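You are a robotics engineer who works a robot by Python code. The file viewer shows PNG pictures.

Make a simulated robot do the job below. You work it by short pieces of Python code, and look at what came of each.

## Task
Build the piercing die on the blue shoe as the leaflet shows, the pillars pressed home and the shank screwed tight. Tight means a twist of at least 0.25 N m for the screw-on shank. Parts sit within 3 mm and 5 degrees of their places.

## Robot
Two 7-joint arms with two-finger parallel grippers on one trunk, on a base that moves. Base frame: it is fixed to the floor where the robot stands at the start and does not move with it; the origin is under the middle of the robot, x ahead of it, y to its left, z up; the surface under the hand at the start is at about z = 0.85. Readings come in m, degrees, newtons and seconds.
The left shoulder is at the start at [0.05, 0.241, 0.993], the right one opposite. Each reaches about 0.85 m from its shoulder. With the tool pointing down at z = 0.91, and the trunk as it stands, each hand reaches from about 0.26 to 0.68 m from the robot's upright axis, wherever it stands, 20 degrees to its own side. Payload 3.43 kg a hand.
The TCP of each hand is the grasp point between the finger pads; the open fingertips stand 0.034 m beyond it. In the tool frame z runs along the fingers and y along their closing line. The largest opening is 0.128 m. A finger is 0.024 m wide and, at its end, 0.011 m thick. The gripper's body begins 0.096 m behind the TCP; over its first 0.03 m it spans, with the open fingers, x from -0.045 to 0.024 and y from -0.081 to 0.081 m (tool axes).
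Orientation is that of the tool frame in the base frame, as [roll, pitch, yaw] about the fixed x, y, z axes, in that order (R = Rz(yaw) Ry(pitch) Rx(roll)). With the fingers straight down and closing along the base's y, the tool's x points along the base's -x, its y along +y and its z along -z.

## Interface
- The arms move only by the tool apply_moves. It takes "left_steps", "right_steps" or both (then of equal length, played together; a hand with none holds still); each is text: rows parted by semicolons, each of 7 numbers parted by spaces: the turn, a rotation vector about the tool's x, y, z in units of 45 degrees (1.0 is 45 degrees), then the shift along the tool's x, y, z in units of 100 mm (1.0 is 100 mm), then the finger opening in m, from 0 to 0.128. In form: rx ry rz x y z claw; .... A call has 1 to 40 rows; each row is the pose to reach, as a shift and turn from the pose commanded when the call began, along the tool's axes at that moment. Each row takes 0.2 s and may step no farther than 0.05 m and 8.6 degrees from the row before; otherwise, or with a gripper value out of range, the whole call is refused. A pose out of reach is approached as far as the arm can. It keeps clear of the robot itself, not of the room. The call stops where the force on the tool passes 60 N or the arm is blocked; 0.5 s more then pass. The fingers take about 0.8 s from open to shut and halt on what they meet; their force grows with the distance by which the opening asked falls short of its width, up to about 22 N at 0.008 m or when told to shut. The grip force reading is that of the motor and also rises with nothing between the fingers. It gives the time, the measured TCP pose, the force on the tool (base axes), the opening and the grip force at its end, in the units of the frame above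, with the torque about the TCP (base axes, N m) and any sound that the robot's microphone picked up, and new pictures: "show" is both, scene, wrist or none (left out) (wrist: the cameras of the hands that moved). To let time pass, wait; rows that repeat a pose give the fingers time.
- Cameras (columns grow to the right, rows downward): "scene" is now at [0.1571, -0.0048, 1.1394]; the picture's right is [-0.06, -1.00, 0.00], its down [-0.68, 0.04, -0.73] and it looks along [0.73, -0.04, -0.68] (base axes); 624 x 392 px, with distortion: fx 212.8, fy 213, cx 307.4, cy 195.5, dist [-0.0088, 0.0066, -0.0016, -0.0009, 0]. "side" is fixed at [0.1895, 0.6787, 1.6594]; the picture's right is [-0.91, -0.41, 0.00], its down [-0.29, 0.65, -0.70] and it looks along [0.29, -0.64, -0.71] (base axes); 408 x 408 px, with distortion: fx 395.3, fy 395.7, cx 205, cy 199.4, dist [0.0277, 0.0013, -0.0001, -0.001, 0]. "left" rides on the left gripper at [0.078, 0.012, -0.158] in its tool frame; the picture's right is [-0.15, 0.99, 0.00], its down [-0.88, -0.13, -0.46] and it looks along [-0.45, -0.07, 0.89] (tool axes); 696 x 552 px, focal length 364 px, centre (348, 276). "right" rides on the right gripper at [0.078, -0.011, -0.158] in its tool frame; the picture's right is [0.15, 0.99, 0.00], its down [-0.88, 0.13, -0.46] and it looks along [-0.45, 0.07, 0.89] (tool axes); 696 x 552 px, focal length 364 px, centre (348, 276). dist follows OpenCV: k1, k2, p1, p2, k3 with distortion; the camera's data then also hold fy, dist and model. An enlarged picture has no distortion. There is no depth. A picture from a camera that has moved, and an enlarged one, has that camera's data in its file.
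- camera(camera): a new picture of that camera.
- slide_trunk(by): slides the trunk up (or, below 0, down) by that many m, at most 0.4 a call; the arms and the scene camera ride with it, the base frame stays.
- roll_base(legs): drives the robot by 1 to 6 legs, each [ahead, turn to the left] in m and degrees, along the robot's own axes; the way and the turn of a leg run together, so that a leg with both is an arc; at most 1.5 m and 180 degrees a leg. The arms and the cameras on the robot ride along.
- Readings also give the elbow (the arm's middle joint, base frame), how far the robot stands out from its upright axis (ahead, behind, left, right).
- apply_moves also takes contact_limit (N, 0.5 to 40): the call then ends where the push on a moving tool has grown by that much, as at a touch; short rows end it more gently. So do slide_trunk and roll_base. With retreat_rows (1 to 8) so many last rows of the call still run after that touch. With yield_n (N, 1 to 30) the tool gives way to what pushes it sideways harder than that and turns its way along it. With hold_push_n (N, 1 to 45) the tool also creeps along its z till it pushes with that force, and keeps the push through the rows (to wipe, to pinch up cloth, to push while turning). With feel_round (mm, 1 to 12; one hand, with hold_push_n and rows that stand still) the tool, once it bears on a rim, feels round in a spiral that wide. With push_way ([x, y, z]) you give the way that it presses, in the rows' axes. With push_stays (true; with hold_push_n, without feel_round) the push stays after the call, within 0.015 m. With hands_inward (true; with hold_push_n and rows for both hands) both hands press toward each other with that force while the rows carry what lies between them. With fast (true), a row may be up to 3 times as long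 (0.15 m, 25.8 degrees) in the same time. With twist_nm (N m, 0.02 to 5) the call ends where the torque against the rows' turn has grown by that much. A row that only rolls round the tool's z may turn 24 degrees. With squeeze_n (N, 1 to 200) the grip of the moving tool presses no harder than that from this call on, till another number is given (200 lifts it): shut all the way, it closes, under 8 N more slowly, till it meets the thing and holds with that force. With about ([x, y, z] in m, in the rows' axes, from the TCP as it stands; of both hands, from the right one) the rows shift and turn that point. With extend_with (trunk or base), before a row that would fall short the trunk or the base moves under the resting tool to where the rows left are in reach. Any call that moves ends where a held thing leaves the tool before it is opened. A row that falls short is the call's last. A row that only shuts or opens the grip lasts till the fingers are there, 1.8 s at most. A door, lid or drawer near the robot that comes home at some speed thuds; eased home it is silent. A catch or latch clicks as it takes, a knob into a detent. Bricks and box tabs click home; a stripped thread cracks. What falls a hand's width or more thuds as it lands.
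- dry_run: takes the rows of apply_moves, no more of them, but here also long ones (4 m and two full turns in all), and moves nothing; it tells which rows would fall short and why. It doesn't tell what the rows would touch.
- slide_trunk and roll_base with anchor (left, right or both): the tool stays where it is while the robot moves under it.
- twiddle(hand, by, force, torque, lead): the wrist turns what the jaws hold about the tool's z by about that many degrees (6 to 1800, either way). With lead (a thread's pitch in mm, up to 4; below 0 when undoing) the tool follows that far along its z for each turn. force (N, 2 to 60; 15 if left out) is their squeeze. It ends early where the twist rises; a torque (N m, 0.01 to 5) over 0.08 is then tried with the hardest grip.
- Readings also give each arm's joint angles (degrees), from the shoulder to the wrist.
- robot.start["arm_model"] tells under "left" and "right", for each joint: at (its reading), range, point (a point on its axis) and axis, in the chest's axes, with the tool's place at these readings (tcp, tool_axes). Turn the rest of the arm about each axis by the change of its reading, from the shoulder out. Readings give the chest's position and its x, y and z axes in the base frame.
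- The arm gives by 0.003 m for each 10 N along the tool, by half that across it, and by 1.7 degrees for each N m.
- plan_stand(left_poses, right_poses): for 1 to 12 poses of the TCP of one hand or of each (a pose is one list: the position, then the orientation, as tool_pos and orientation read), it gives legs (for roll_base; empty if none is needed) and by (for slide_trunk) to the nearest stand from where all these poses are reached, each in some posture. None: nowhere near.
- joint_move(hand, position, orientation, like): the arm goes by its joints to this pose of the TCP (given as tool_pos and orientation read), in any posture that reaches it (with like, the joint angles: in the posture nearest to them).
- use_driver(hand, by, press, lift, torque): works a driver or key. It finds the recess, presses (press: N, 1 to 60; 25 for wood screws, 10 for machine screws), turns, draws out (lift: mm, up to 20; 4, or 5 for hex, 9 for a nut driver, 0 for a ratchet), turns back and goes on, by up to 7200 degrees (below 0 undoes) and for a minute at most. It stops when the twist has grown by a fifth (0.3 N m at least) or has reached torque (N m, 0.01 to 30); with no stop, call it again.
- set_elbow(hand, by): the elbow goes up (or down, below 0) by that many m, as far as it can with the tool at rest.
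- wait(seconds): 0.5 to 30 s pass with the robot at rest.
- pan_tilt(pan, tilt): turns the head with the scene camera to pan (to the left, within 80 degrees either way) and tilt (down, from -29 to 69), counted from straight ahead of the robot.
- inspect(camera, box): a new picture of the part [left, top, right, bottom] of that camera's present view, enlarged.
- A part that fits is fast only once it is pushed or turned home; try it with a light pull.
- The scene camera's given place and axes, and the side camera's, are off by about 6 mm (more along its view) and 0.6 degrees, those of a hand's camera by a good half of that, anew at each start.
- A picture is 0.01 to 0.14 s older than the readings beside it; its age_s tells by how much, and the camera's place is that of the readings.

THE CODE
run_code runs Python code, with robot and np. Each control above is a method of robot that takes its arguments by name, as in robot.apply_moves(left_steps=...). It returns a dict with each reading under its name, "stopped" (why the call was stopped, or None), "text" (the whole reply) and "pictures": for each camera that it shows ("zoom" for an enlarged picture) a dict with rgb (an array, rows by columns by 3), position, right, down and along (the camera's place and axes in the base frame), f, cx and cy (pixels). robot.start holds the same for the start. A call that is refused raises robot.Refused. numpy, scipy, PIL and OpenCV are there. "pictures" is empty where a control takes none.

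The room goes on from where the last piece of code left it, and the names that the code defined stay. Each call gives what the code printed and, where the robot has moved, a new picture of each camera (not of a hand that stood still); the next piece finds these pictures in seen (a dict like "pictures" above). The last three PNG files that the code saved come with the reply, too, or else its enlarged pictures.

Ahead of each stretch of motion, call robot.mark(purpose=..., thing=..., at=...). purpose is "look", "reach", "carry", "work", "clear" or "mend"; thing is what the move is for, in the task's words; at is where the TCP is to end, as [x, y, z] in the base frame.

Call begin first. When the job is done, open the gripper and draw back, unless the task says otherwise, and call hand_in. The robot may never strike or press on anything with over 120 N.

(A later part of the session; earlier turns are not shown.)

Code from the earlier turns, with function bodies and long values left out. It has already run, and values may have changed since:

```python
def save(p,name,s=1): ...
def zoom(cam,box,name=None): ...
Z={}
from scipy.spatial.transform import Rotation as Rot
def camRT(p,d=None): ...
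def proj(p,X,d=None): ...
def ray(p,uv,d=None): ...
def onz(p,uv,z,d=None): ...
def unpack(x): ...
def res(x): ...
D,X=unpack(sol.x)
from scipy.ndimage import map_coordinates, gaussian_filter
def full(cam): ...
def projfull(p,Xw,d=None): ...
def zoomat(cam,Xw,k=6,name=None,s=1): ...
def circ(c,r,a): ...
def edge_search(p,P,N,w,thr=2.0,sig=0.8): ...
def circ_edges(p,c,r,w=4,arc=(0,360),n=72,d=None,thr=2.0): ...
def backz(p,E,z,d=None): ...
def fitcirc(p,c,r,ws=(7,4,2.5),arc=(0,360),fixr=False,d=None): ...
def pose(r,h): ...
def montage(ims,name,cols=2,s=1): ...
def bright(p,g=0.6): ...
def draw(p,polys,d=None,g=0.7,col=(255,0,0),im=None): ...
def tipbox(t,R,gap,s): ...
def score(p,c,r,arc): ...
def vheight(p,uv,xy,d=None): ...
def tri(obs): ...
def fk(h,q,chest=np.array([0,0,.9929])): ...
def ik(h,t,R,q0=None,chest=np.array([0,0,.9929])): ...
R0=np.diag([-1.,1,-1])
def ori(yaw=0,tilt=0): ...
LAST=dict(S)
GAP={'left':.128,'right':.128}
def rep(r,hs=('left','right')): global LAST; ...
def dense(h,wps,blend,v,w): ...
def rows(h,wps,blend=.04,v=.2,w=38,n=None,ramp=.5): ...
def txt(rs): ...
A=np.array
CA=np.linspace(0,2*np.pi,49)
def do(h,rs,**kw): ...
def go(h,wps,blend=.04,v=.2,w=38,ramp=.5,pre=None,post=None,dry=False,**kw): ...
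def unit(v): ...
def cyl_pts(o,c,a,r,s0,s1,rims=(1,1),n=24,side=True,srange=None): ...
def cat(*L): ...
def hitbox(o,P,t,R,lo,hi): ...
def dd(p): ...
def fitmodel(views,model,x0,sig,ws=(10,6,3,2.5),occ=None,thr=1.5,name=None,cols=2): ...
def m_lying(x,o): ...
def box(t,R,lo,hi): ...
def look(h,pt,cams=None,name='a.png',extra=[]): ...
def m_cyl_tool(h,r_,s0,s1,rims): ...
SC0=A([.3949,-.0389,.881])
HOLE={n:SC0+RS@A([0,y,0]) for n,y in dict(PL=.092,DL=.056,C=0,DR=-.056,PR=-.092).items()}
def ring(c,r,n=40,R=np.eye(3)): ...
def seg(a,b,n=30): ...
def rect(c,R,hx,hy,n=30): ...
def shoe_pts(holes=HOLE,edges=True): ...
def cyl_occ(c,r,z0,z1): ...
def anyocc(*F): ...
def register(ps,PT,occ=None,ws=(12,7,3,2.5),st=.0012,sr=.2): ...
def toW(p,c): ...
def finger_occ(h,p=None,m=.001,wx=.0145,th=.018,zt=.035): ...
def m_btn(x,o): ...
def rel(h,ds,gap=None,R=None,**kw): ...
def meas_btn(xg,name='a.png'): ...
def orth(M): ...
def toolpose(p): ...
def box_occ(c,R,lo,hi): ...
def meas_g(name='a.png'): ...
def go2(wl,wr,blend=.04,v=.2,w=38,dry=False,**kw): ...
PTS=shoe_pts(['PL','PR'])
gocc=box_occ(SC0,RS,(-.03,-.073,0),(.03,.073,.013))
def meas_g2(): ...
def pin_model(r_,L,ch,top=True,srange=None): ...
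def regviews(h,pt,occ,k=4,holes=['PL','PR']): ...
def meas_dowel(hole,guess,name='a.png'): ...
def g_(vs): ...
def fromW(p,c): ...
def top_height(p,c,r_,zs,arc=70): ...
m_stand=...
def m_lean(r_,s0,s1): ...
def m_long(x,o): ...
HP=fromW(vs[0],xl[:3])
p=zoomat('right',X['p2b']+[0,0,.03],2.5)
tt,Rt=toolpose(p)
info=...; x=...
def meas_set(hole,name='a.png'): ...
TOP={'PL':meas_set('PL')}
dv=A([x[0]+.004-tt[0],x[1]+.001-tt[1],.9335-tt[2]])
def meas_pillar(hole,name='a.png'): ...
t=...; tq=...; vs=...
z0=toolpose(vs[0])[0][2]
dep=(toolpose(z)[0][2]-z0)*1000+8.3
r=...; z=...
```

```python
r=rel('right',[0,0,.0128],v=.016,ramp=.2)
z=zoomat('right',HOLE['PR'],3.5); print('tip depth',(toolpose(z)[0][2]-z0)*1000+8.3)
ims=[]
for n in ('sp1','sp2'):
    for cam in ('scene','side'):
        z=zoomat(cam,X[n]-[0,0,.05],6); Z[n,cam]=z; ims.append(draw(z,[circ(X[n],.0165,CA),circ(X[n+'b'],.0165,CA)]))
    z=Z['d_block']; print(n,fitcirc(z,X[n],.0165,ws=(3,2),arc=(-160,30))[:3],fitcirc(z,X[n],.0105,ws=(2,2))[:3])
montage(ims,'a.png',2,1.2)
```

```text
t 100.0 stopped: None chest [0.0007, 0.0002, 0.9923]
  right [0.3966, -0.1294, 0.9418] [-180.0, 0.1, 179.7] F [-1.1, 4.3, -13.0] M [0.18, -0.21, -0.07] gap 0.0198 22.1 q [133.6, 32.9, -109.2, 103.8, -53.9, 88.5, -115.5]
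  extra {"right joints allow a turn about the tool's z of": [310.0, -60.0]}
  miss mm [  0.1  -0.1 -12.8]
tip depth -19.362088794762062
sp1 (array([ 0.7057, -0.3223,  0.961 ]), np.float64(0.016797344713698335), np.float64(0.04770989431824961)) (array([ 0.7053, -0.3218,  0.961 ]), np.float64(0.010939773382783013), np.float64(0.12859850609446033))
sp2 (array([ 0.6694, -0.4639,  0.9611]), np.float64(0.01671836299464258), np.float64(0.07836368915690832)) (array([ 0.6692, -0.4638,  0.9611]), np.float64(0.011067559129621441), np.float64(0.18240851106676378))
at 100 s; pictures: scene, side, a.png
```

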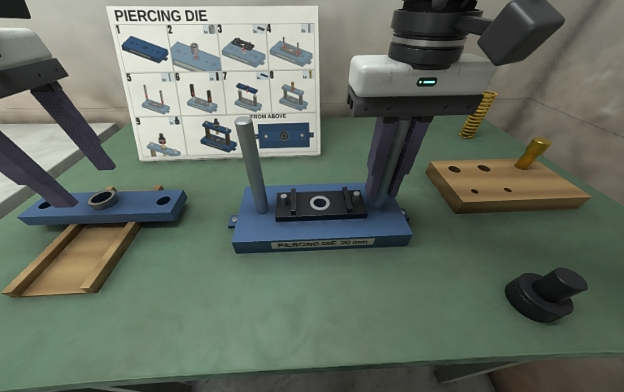

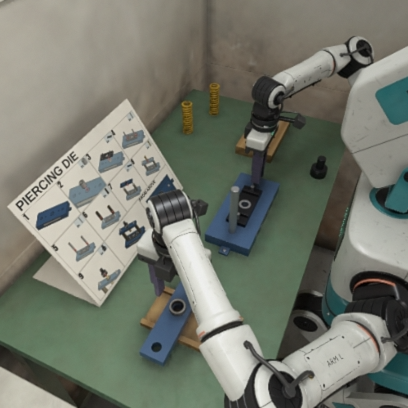

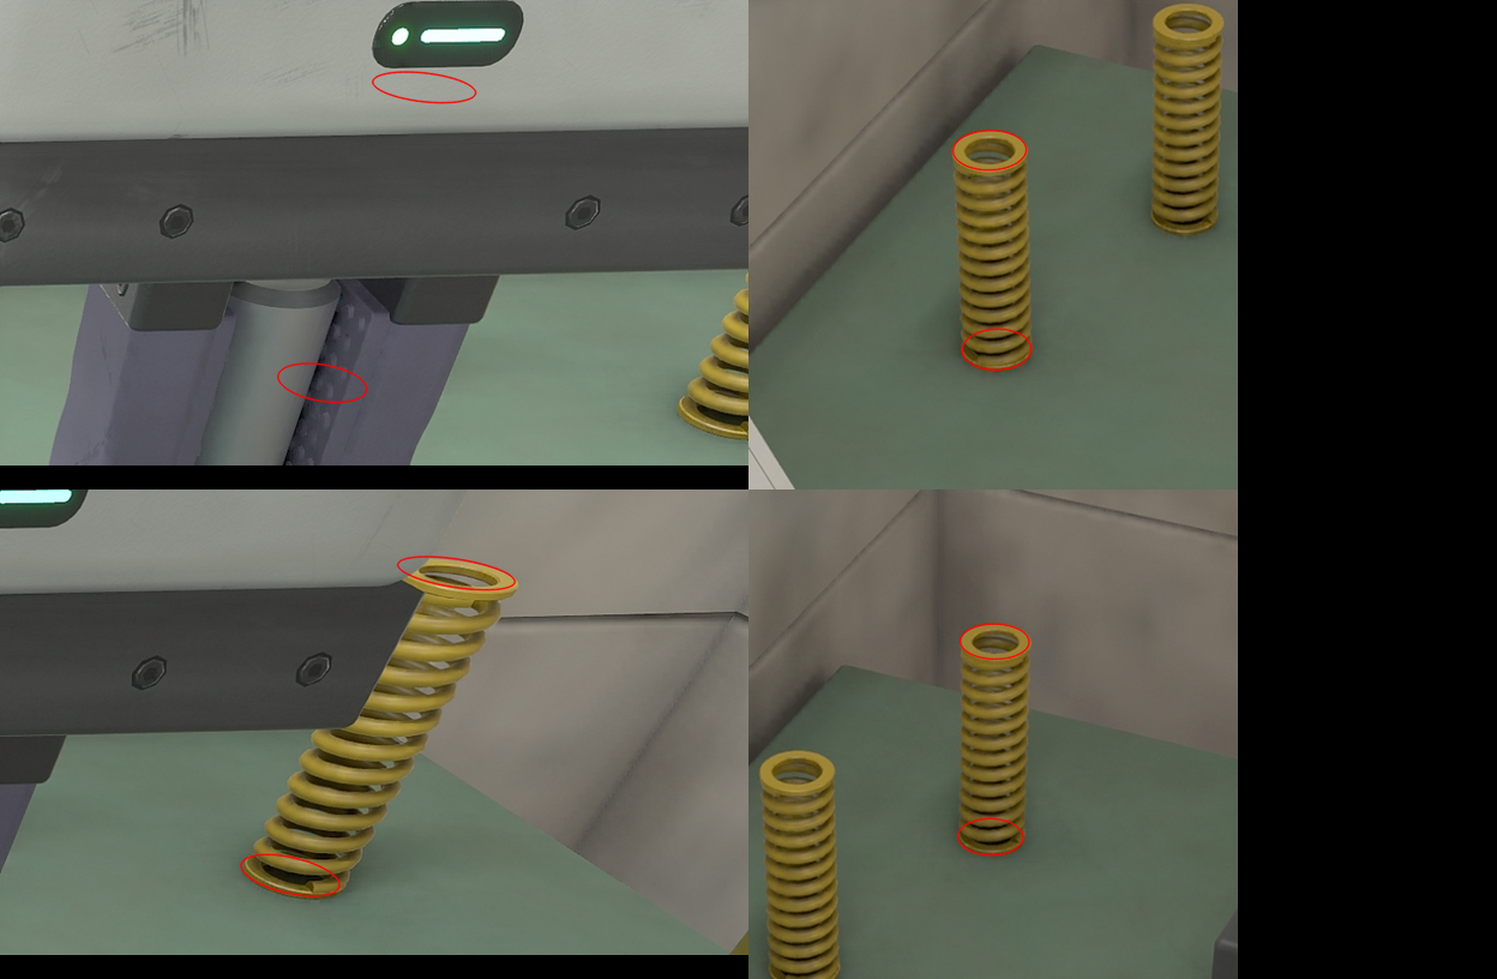

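```python
robot.mark(purpose='clear',thing='second pillar',at=[.397,-.13,.945])
r=do('right',[np.r_[np.zeros(6),.036]])
t,R=pose(LAST,'right'); Rs=ori(-8,35); Gs=A([.7057,-.3223,.925])-Rs@A([.003,-.001,.008]); fw=unit(Rs[:,2]*[1,1,0])
q=LAST['right_joint angles']; print(ik('right',Gs,Rs,q),ik('right',Gs+[0,0,.04],Rs,q))
for yw in (20,35,50):
    Rq=ori(yw,35); print(yw,ik('right',HOLE['PL']+[0,0,.245],Rq,q),ik('right',HOLE['PL']+[0,0,.08],Rq,q))
wps=[(A([.45,t[1],.958]),R0,.042),(Gs-.085*fw+[0,0,.012],Rs,.06),(Gs-.05*fw,Rs,.06)]
r=go('right',wps,dry=True)
if 'every row' in r['text']:
    robot.mark(purpose='reach',thing='first spring',at=Gs.tolist())
    r=go('right',wps,blend=[.022,.03])
    TOP['PR']=meas_set('PR','b.png')
    vs=look('right',X['sp1']-[0,0,.05],[('right',2.2),('scene',5),('side',6)],extra=[circ(X['sp1'],.017,CA),circ(X['sp1b'],.017,CA)])
```

```text
t 101.7 stopped: None chest [0.0002, 0.0001, 0.9926]
  right [0.3967, -0.1293, 0.942] [-180.0, 0.1, 179.7] F [0.7, -0.1, 0.0] M [-0.02, 0.02, 0.04] gap 0.0356 0.2 q [133.4, 32.9, -109.0, 103.7, -54.1, 88.5, -115.5]
  extra {'left_mean force': [0.16, -0.06, -0.17], 'right_mean force': [-0.17, 0.2, -0.89], "right joints allow a turn about the tool's z of": [310.0, -60.0]}
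  miss mm [0.1 0.1 0.2]
(array([ 120.,   34., -121.,   63.,  -82.,   60., -144.]), np.float64(0.0), array([ 0.2857, -0.4003,  1.1179])) (array([ 123.,   32., -120.,   59.,  -79.,   65., -148.]), np.float64(0.0), array([ 0.2847, -0.3909,  1.1308]))
20 (array([ 150.,   11.,  -94.,   89.,  -62.,   81., -120.]), np.float64(0.0), array([ 0.2072, -0.2811,  1.2578])) (array([ 138.,   12., -100.,  114.,  -81.,   67.,  -97.]), np.float64(0.0), array([ 0.2585, -0.2867,  1.2186]))
35 (array([ 145.,   16.,  -91.,   91.,  -61.,   77., -134.]), np.float64(0.0), array([ 0.225 , -0.3086,  1.2406])) (array([ 134.,   19.,  -99.,  116.,  -82.,   62., -114.]), np.float64(0.0), array([ 0.2693, -0.3216,  1.1977]))
50 (array([ 139.,   20.,  -87.,   91.,  -59.,   76., -151.]), np.float64(0.0), array([ 0.2443, -0.3269,  1.2196])) (array([ 129.,   24.,  -97.,  116.,  -78.,   58., -134.]), np.float64(0.0), array([ 0.2788, -0.3492,  1.1731]))
11 rows: every row is in reach
t 104.3 stopped: None chest [-0.0002, -0.0007, 0.9933]
  right [0.6553, -0.315, 0.9379] [-179.8, 34.8, 172.2] F [0.2, 0.3, -0.5] M [-0.01, 0.0, 0.01] gap 0.0598 0.0 q [124.1, 42.0, -118.8, 79.4, -88.7, 64.1, -135.6]
  extra {"right joints allow a turn about the tool's z of": [310.0, -30.0]}
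  miss mm [ 1.1 -0.9  4.6]
reg s [ 0.02 -0.31  0.61] [-0.03 -0.02 -0.02] n 108 med 0.08 inl 0.99
reg d [ 0.07 -0.18  1.18] [-0.02  0.01 -0.03] n 116 med 0.09 inl 1.00
PR top [  0.163    0.3338 150.2136] [-0.13    0.0634] n 228 med 0.20 px inl 0.92
at 104 s; pictures: scene, right, side, b.png, a.png
```

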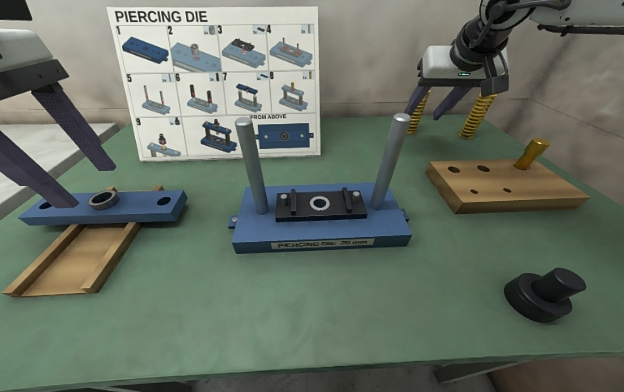

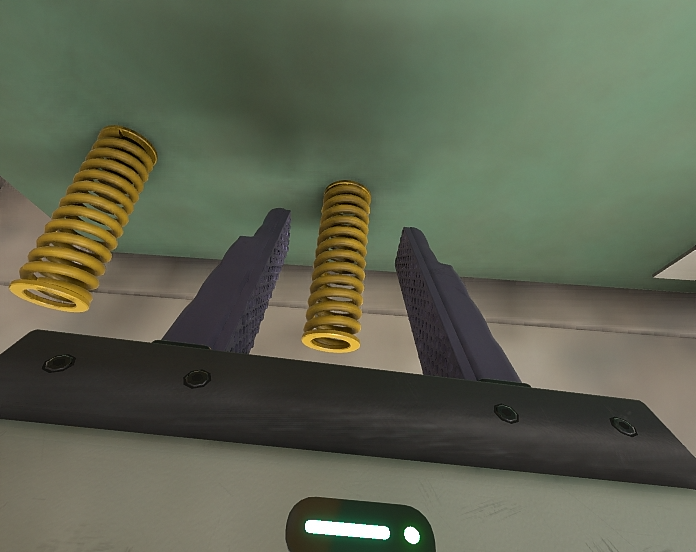

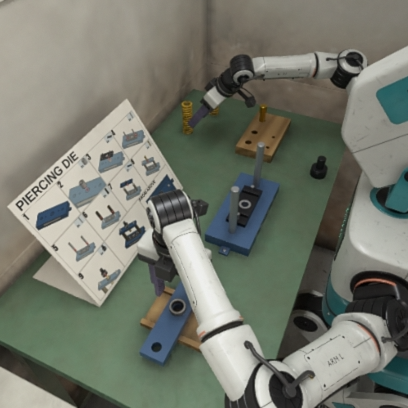

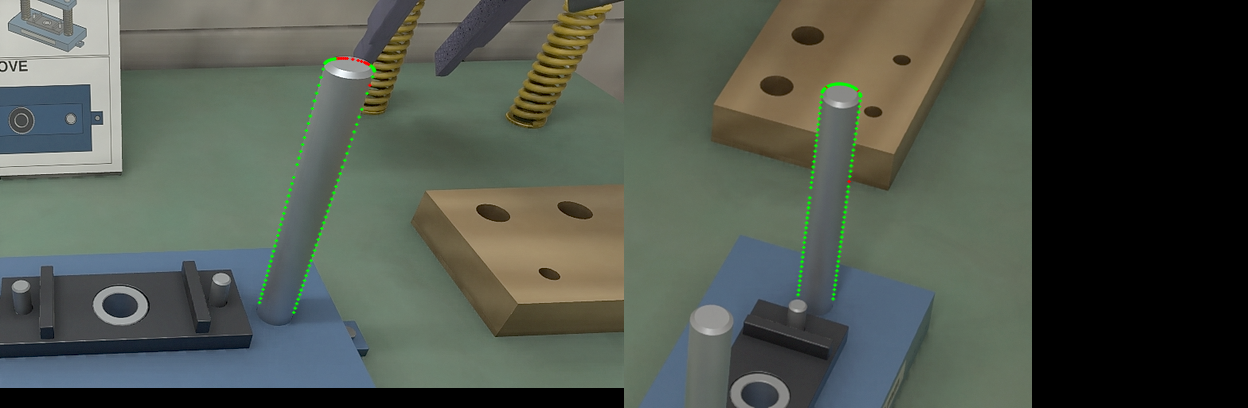

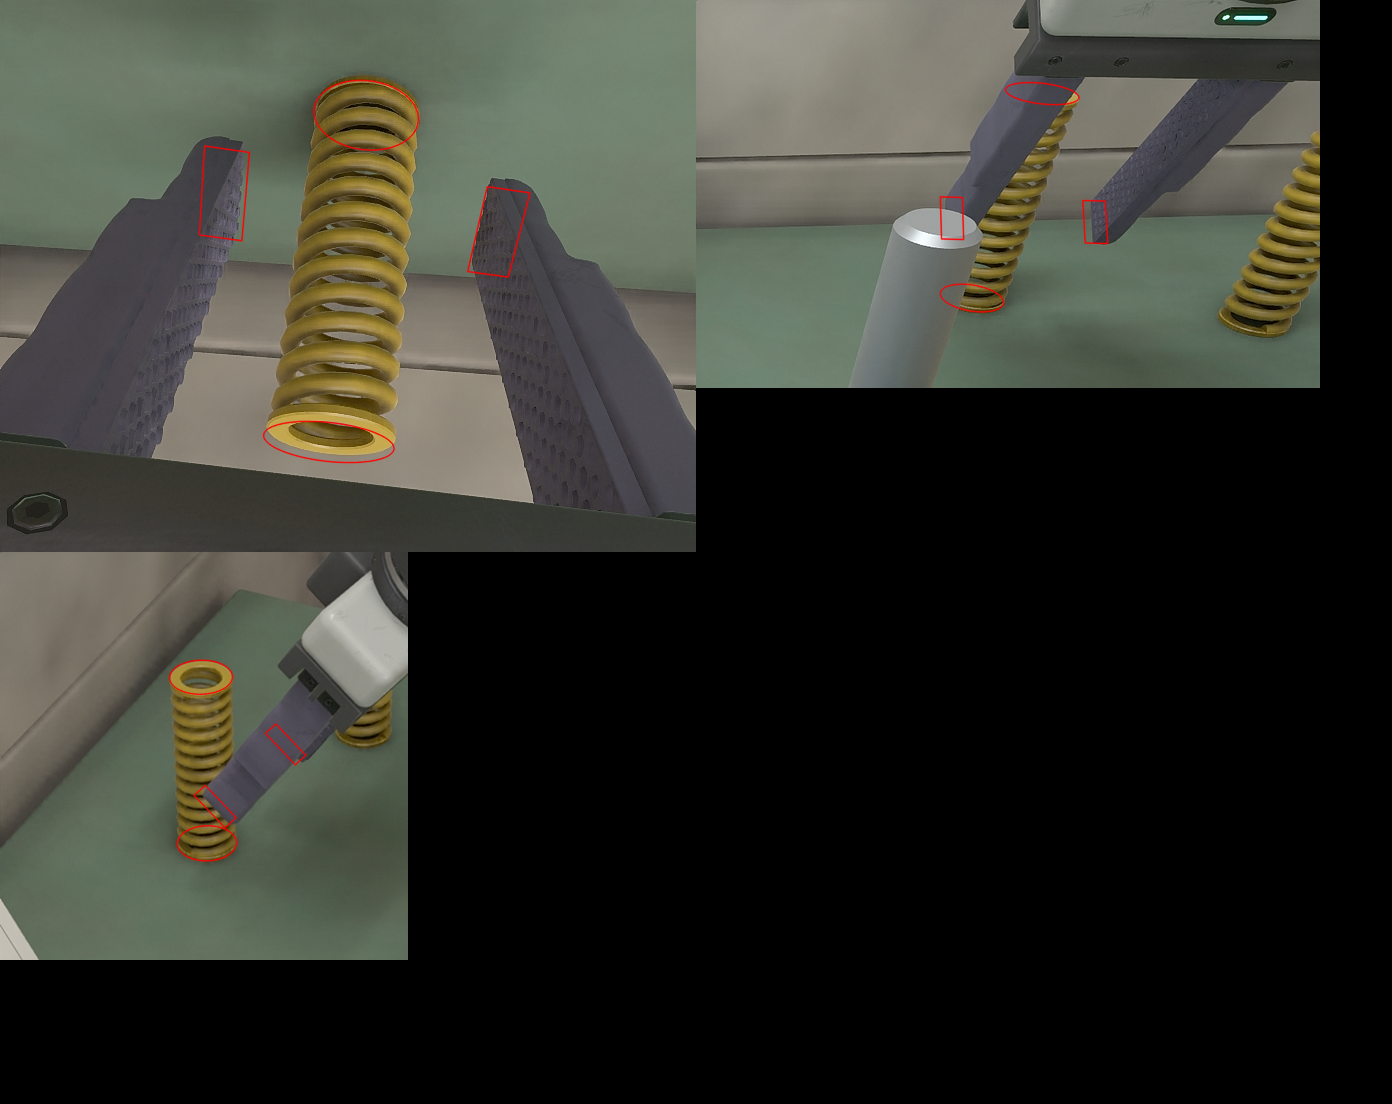

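```python
def m_spring(x,o):
    Rr=Rot.from_euler('xy',x[3:5]).as_matrix(); a=Rr[:,2]
    return cat(cyl_pts(o,x[:3],a,.01695,0,.11,(1,2),side=False,n=36),ring(x[:3]+a*.11,.011,30,Rr))
p=vs[0]; tt,Rt=toolpose(p)
x,info=fitmodel([p],m_spring,np.r_[.7057,-.3223,.8495,0,0],[.003]*3+[.003]*2,ws=(6,4,2.5,2),name='b.png'); print(x,info)
dv=x[:3]+[0,0,.075]-Rs@A([.003,-.001,.008])-tt; print(dv)
r=rel('right',dv,gap=.048,R=Rs,v=.07,ramp=.3)
p=zoomat('right',X['sp1']-[0,0,.05],2); tt,Rt=toolpose(p)
x,info=fitmodel([p],m_spring,x,[.003]*3+[.003]*2,ws=(8,4,2.5,2),occ=finger_occ('right'),name='a.png'); off=Rt.T@(x[:3]+[0,0,.075]-tt); print(x,info,off)
```

```text
[ 0.7108 -0.3222  0.8473  0.0047 -0.0021] n 94 med 0.28 px inl 0.77
[ 0.0525 -0.0064 -0.0072]
t 105.7 stopped: None chest [-0.0002, -0.0007, 0.9933]
  right [0.7077, -0.3212, 0.9325] [-180.0, 35.2, 172.2] F [-0.1, 0.2, 0.4] M [0.05, 0.01, 0.01] gap 0.0486 0.1 q [117.2, 34.6, -116.1, 62.2, -85.3, 62.3, -144.8]
  extra {"right joints allow a turn about the tool's z of": [320.0, -20.0]}
  miss mm [-0.1  0.2  1.8]
[ 0.7082 -0.321   0.8474  0.0069 -0.0055] n 95 med 0.40 px inl 0.84 [ 0.0045 -0.0005  0.009 ]
at 106 s; pictures: scene, right, side, b.png, a.png
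```

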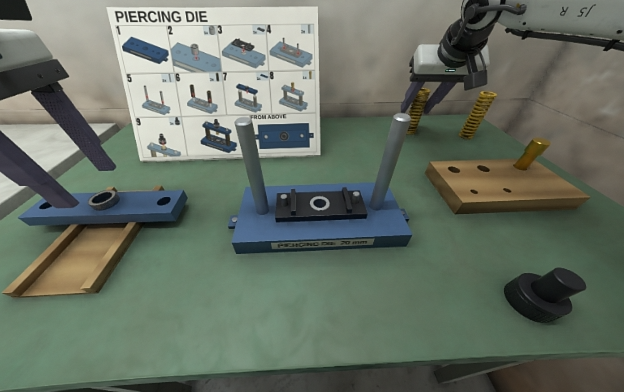

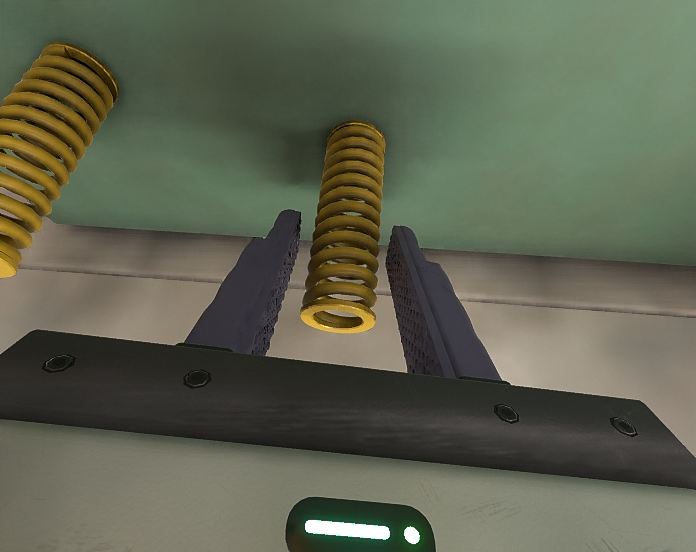

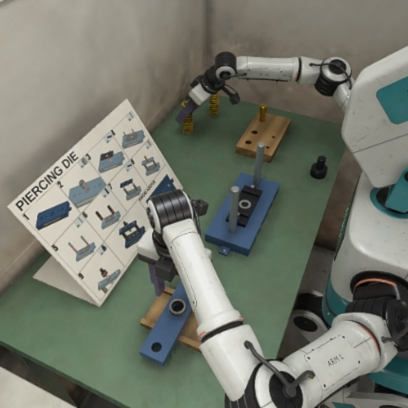

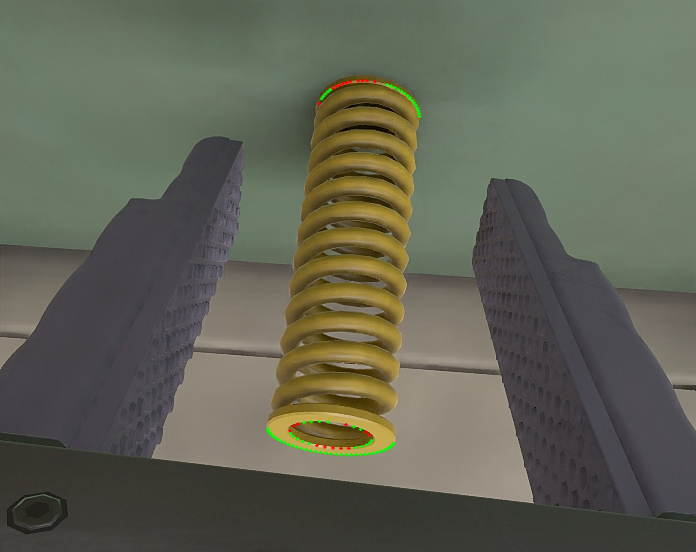

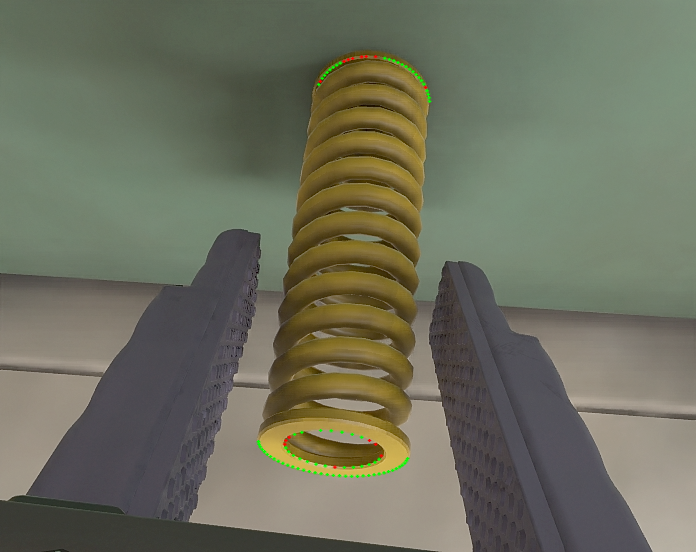

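```python
r=do('right',[np.r_[np.zeros(6),.025]],squeeze_n=7)
p=zoomat('right',X['sp1']-[0,0,.05],2); tt,Rt=toolpose(p)
xs,info=fitmodel([p],m_spring,np.r_[x[:3]+[-.003,0,.001],0,0],[.003]*3+[.003]*2,ws=(5,3,2.5,2),occ=finger_occ('right'),name='b.png'); HS=Rt.T@(xs[:3]-tt); print(xs,info,HS)
t,R=pose(LAST,'right'); Rq=Rot.from_euler('z',43,degrees=True).as_matrix()@R; Rm=Rot.from_euler('z',22,degrees=True).as_matrix()@R
tq=HOLE['PL']+[0,0,.15+.009]-Rq@HS; print(tq)
wps=[(t+[-.003,0,.07],R),(A([.54,-.15,1.145]),Rm),(tq+[0,0,.022],Rq),(tq,Rq)]
if .03<r['right_finger_gap']<.036:
    r=go('right',wps,v=.17,blend=[.04,.08,.018],dry=True)
    if 'every row' in r['text']:
        robot.mark(purpose='carry',thing='first spring',at=(tq-[0,0,.159]).tolist())
        r=go('right',wps,v=.17,blend=[.04,.08,.018],squeeze_n=14)
        vs=look('right',HOLE['PL']+[0,0,.16],[('right',4),('scene',5),('side',6)])
```

```text
t 107.3 stopped: None chest [-0.0002, -0.0007, 0.9933]
  right [0.7076, -0.3217, 0.9324] [-180.0, 35.2, 172.3] F [0.3, -0.3, -0.4] M [-0.06, -0.02, 0.03] gap 0.0338 6.5 q [117.2, 34.7, -116.1, 62.3, -85.4, 62.2, -144.9]
  extra {'left_mean force': [0.12, 0.07, 0.06], 'right_mean force': [-0.22, 0.13, 0.07], "right joints allow a turn about the tool's z of": [320.0, -20.0]}
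  miss mm [-0.1 -0.5 -0.1]
[ 0.7074 -0.3218  0.8478  0.0043 -0.0034] n 83 med 0.38 px inl 0.84 [ 0.0477 -0.0007  0.0701]
[0.3935 0.0529 1.1248]
21 rows: every row is in reach
t 112.0 stopped: None chest [0.0001, -0.0001, 0.993]
  right [0.3951, 0.054, 1.1241] [179.8, 35.0, -144.9] F [0.2, -0.7, -1.9] M [0.0, 0.04, 0.0] gap 0.0338 13.2 q [145.4, 16.2, -91.4, 91.1, -60.4, 76.3, -134.6]
  extra {"right joints allow a turn about the tool's z of": [320.0, -40.0]}
  miss mm [ 1.6  1.1 -0.7]
at 112 s; pictures: scene, right, side, b.png, a.png
```

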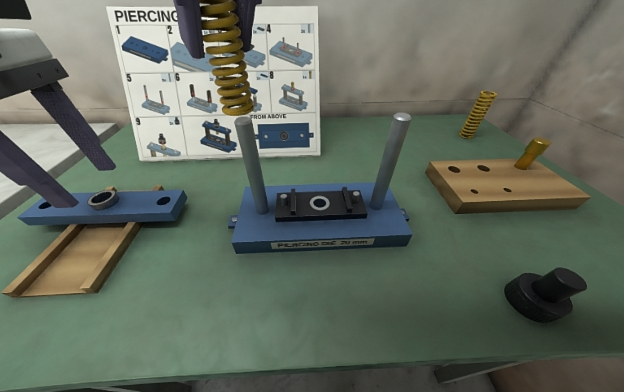

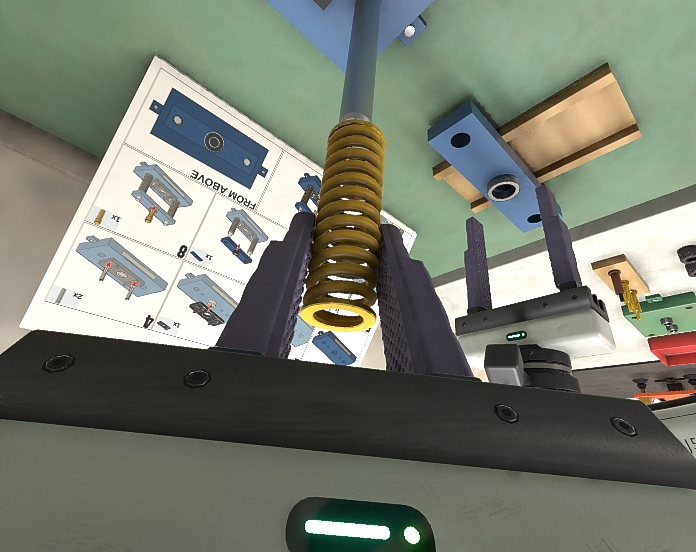

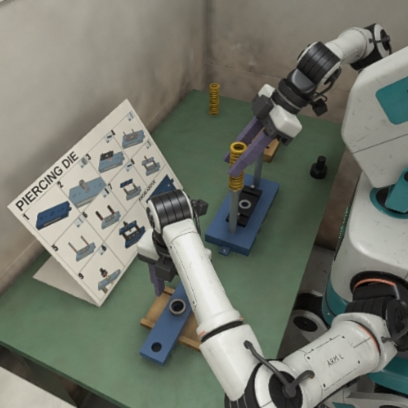

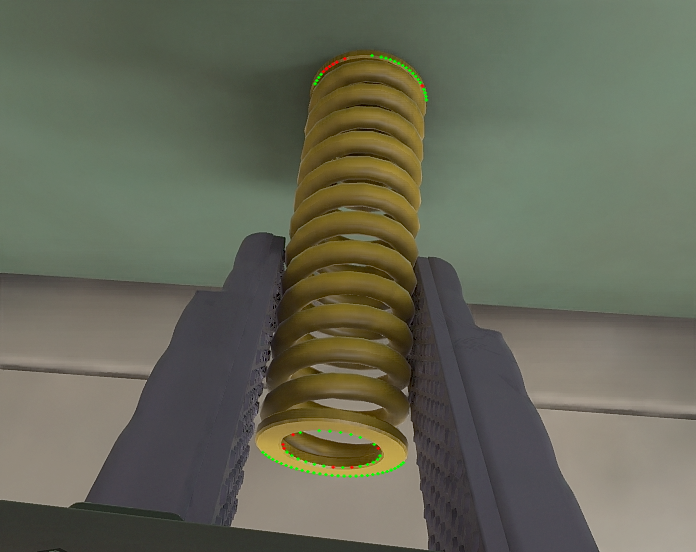

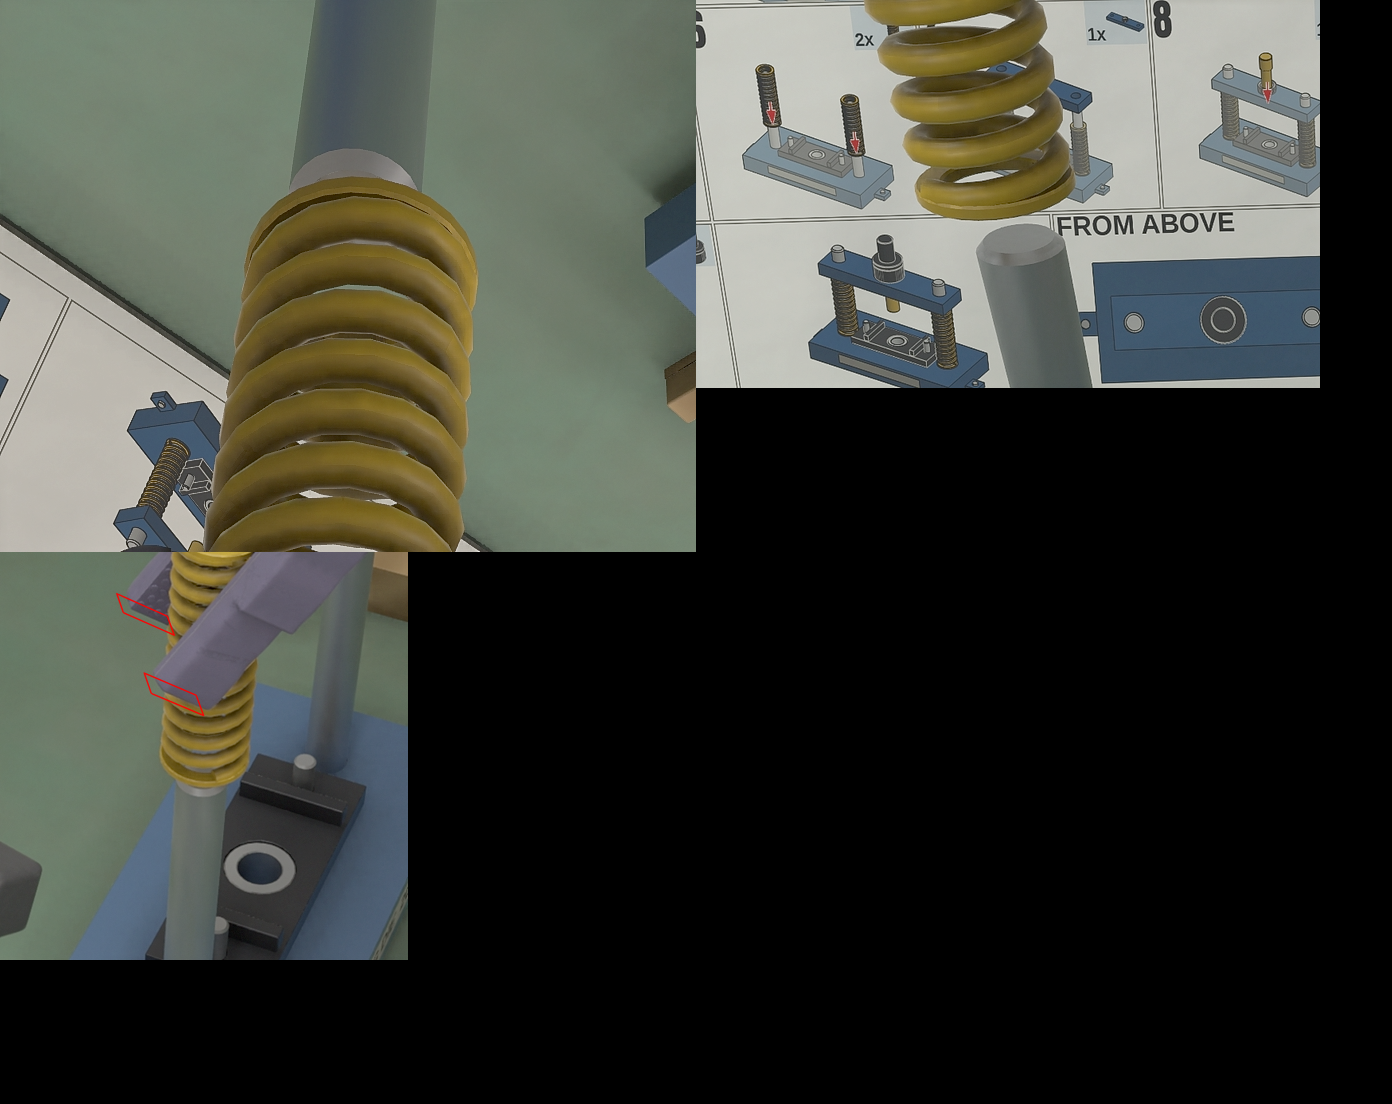

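```python
def yellow(p):
    q=dict(p); f=p['rgb'].astype(float); y=np.clip(((f[...,0]-f[...,2])/(f[...,0]+f[...,2]+10)-.15)/.2,0,1)*100
    q['sm']=np.repeat(gaussian_filter(y,.8)[...,None],3,-1); return q
def pillar_pts(o,holes=('PL','PR'),s0=-.06):
    return cat(*[cyl_pts(o,TOP[n][:3],A([0,0,1.]),.00995,s0,-.002,(0,1),n=30,srange=(s0,-.004)) for n in holes])
def meas_spring(hole,name='a.png'):
    pt=HOLE[hole]+[0,0,.16]
    Rv=[zoomat('right',pt,4),zoomat('right',pt+[0,0,.05],1.4)]; Sv=[zoomat('scene',pt,5),zoomat('scene',SC0,3)]; Dv=[zoomat('side',pt,6),zoomat('side',pt+[0,0,.08],6),zoomat('side',SC0,4.5)]
    tt,Rt=toolpose(Rv[0]); c0=tt+Rt@HS
    occ=anyocc(gocc,finger_occ('right',wx=.018,th=.022,zt=.038),cyl_occ(c0,.019,c0[2],c0[2]+.11))
    for V in (Rv,Sv,Dv): register(V,cat(pillar_pts(V[0]['position'],[hole]),shoe_pts([])),occ,ws=(20,10,5,2.5))
    c0=toW(Rv[0],c0); V=[yellow(p) for p in Rv+Sv[:1]+Dv[:2]]
    m=lambda x,o: cyl_pts(o,x[:3],Rot.from_euler('xy',x[3:5]).as_matrix()[:,2],.01695,0,.11,(1,2),side=False,n=36)
    x,info=fitmodel(V,m,np.r_[c0,0,0],[.003]*3+[.02]*2,ws=(16,10,5,3,2),occ=finger_occ('right',Rv[0],-.001,.012),name=name,cols=3 if 0 else 2)
    print('spring bottom',(x[:3]-TOP[hole][:3])*1000,np.degrees(x[3:]),info); return x,Rv
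xs,Rv=meas_spring('PL')
```

```text
reg r [ 0.38 -2.74  2.28] [ 0.11 -0.01 -0.07] n 139 med 0.20 inl 0.88
reg s [0.05 0.01 0.67] [ 0.02 -0.02 -0.02] n 173 med 0.09 inl 0.97
reg d [-0.09 -0.25  1.18] [-0.03  0.02 -0.02] n 196 med 0.12 inl 0.98
spring bottom [-2.5497  1.1763  8.2342] [1.8252 1.8971] n 118 med 0.29 px inl 0.88
at 112 s; pictures: a.png
```

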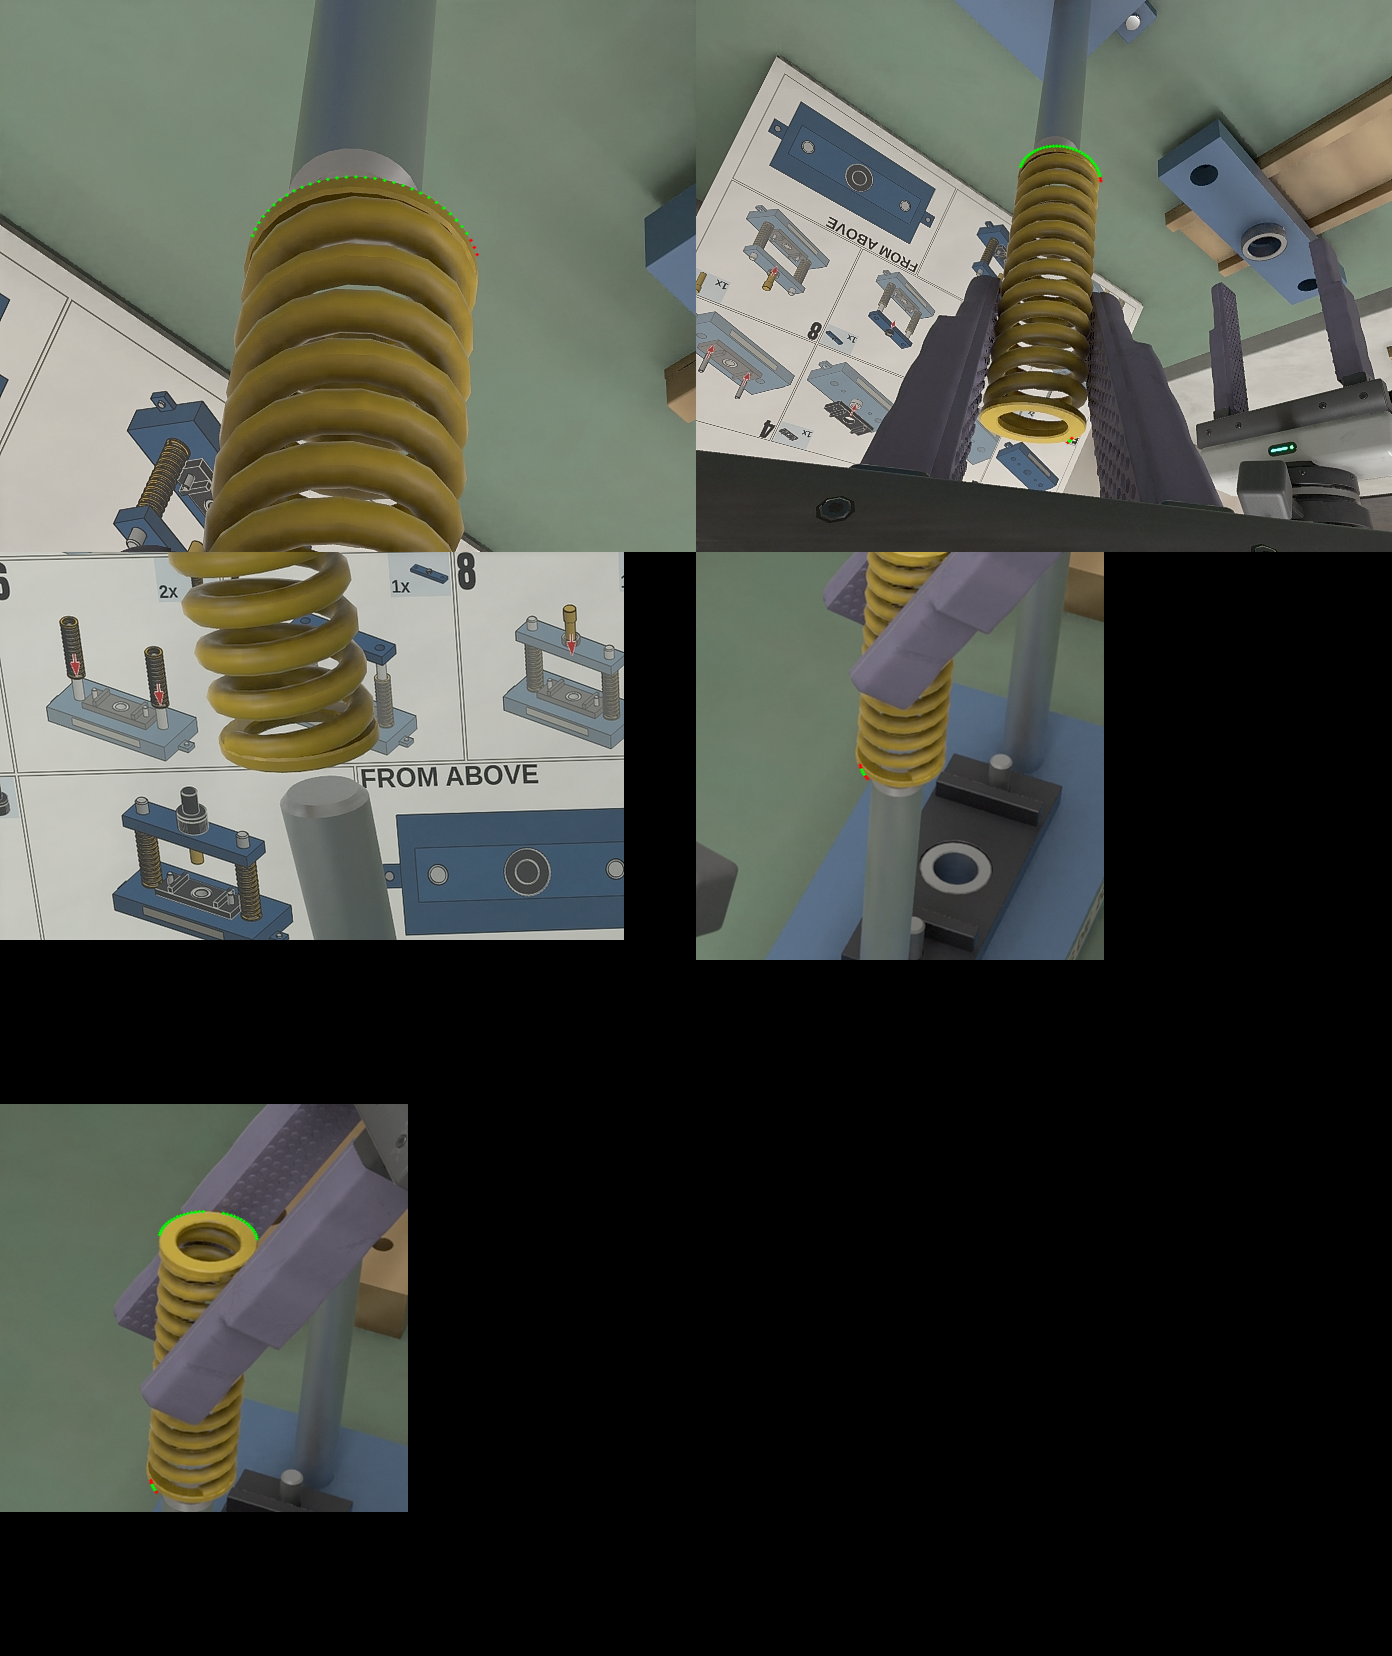

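```python
def meas_spring(hole,name='a.png'):
    pt=HOLE[hole]+[0,0,.16]
    Rv=[zoomat('right',pt,4),zoomat('right',pt+[0,0,.05],1.4)]; Sv=[zoomat('scene',pt,5),zoomat('scene',SC0,3)]; Dv=[zoomat('side',pt,6),zoomat('side',pt+[0,0,.06],6),zoomat('side',SC0,4.5)]
    tt,Rt=toolpose(Rv[0]); c0=tt+Rt@HS
    occ=anyocc(gocc,finger_occ('right',wx=.018,th=.022,zt=.038),cyl_occ(c0,.019,c0[2],c0[2]+.11))
    for V in (Rv,Sv,Dv): register(V,cat(pillar_pts(V[0]['position'],[hole]),shoe_pts([])),occ,ws=(20,10,5,2.5))
    c0=toW(Rv[0],c0); V=[yellow(p) for p in Rv+Sv[:1]+Dv[1:2]]
    m=lambda x,o: cyl_pts(o,x[:3],Rot.from_euler('xy',x[3:5]).as_matrix()[:,2],.01695,0,.11,(1,2),side=False,n=36)
    fo=finger_occ('right',Rv[0],-.001,.012)
    x,info=fitmodel(V[2:],m,np.r_[c0,0,0],[.005]*3+[.003]*2,ws=(22,16,10,5,3,2),occ=fo); print('fixed cams',(x[:3]-TOP[hole][:3])*1000,np.degrees(x[3:]),info)
    x,info=fitmodel(V,m,x,[.003]*3+[.02]*2,ws=(10,5,3,2),occ=fo,name=name)
    print('spring bottom',(x[:3]-TOP[hole][:3])*1000,np.degrees(x[3:]),info); return x,Rv
xs,Rv=meas_spring('PL')
```

```text
reg r [ 0.38 -2.77  2.28] [ 0.11 -0.01 -0.07] n 139 med 0.21 inl 0.89
reg s [0.04 0.   0.67] [ 0.02 -0.01 -0.03] n 173 med 0.08 inl 0.97
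reg d [-0.07 -0.23  1.16] [-0.02  0.02 -0.02] n 225 med 0.10 inl 0.98
fixed cams [-0.5921  1.8745 11.5516] [-0.278  -0.0434] n 105 med 0.30 px inl 0.92
spring bottom [-0.6778  1.7669 11.6087] [-0.5034 -0.0489] n 129 med 0.32 px inl 0.88
at 112 s; pictures: a.png
```

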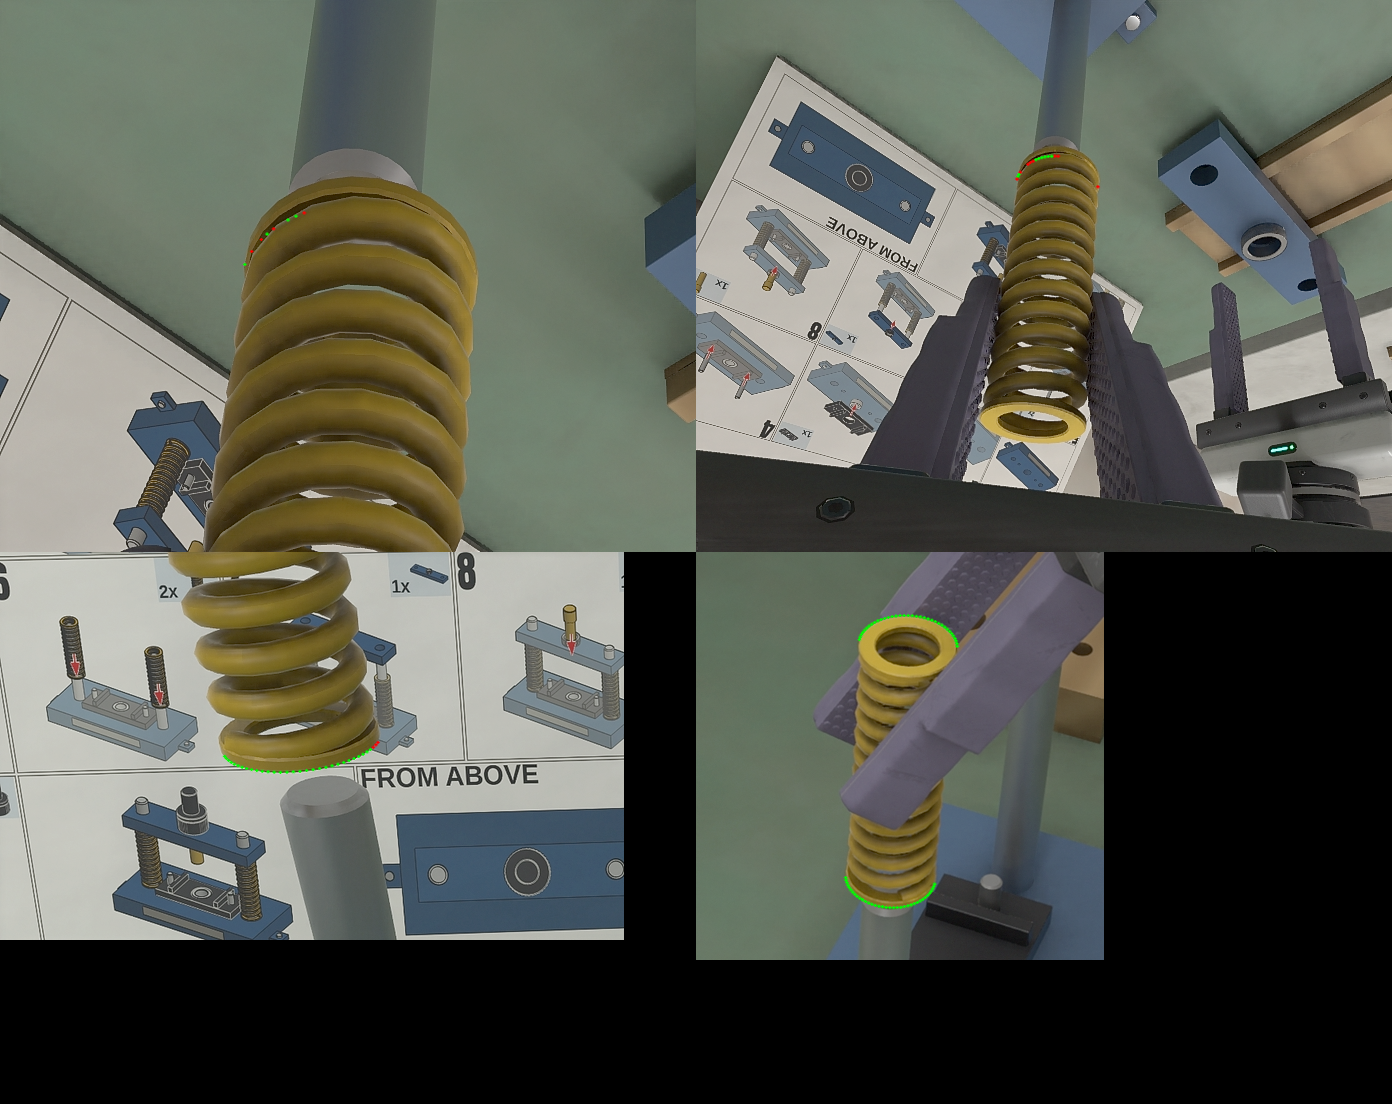

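```python
def down(h,dxy,zs,nlat=2,**kw):
    t,R=pose(LAST,h); rs=[np.r_[0,0,0,R.T@A([dxy[0]*min(1,(i+1)/nlat),dxy[1]*min(1,(i+1)/nlat),-z])/100,GAP[h]] for i,z in enumerate(zs)]
    return do(h,rs,**kw)
r=down('right',(.65,-2.0),[1.5,4,7,10,13,16,20,40,70,100,130,150,154,157,159,161,163,165],contact_limit=6)
montage([draw(zoomat('scene',HOLE['PL']+[0,0,.075],2.8),[circ(HOLE['PL'],.017,CA),circ(HOLE['PL']+[0,0,.11],.017,CA)]),draw(zoomat('side',HOLE['PL']+[0,0,.075],5),[circ(HOLE['PL'],.017,CA),circ(HOLE['PL']+[0,0,.11],.017,CA)])],'a.png')
```

```text
t 120.3 stopped: stopped in row 18 (right hand): the force on the tool changed by as much as was asked; the commanded pose now lies on the row's line, as far along as the tool got chest [-0.0001, -0.0001, 0.993]
  right [0.3954, 0.0532, 0.9652] [-179.9, 35.2, -144.9] F [-0.3, -0.2, 0.8] M [-0.04, -0.07, 0.02] gap 0.0338 12.7 q [138.7, 17.8, -103.1, 115.5, -78.2, 56.9, -115.2]
  extra {"right joints allow a turn about the tool's z of": [310.0, -50.0], 'stopped in row 18 (right hand)': "the force on the tool changed by as much as was asked; the commanded pose now lies on the row's line, as far along as the tool got"}
  miss mm [-0.4  1.2  6.1]
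at 120 s; pictures: scene, right, side, a.png
```

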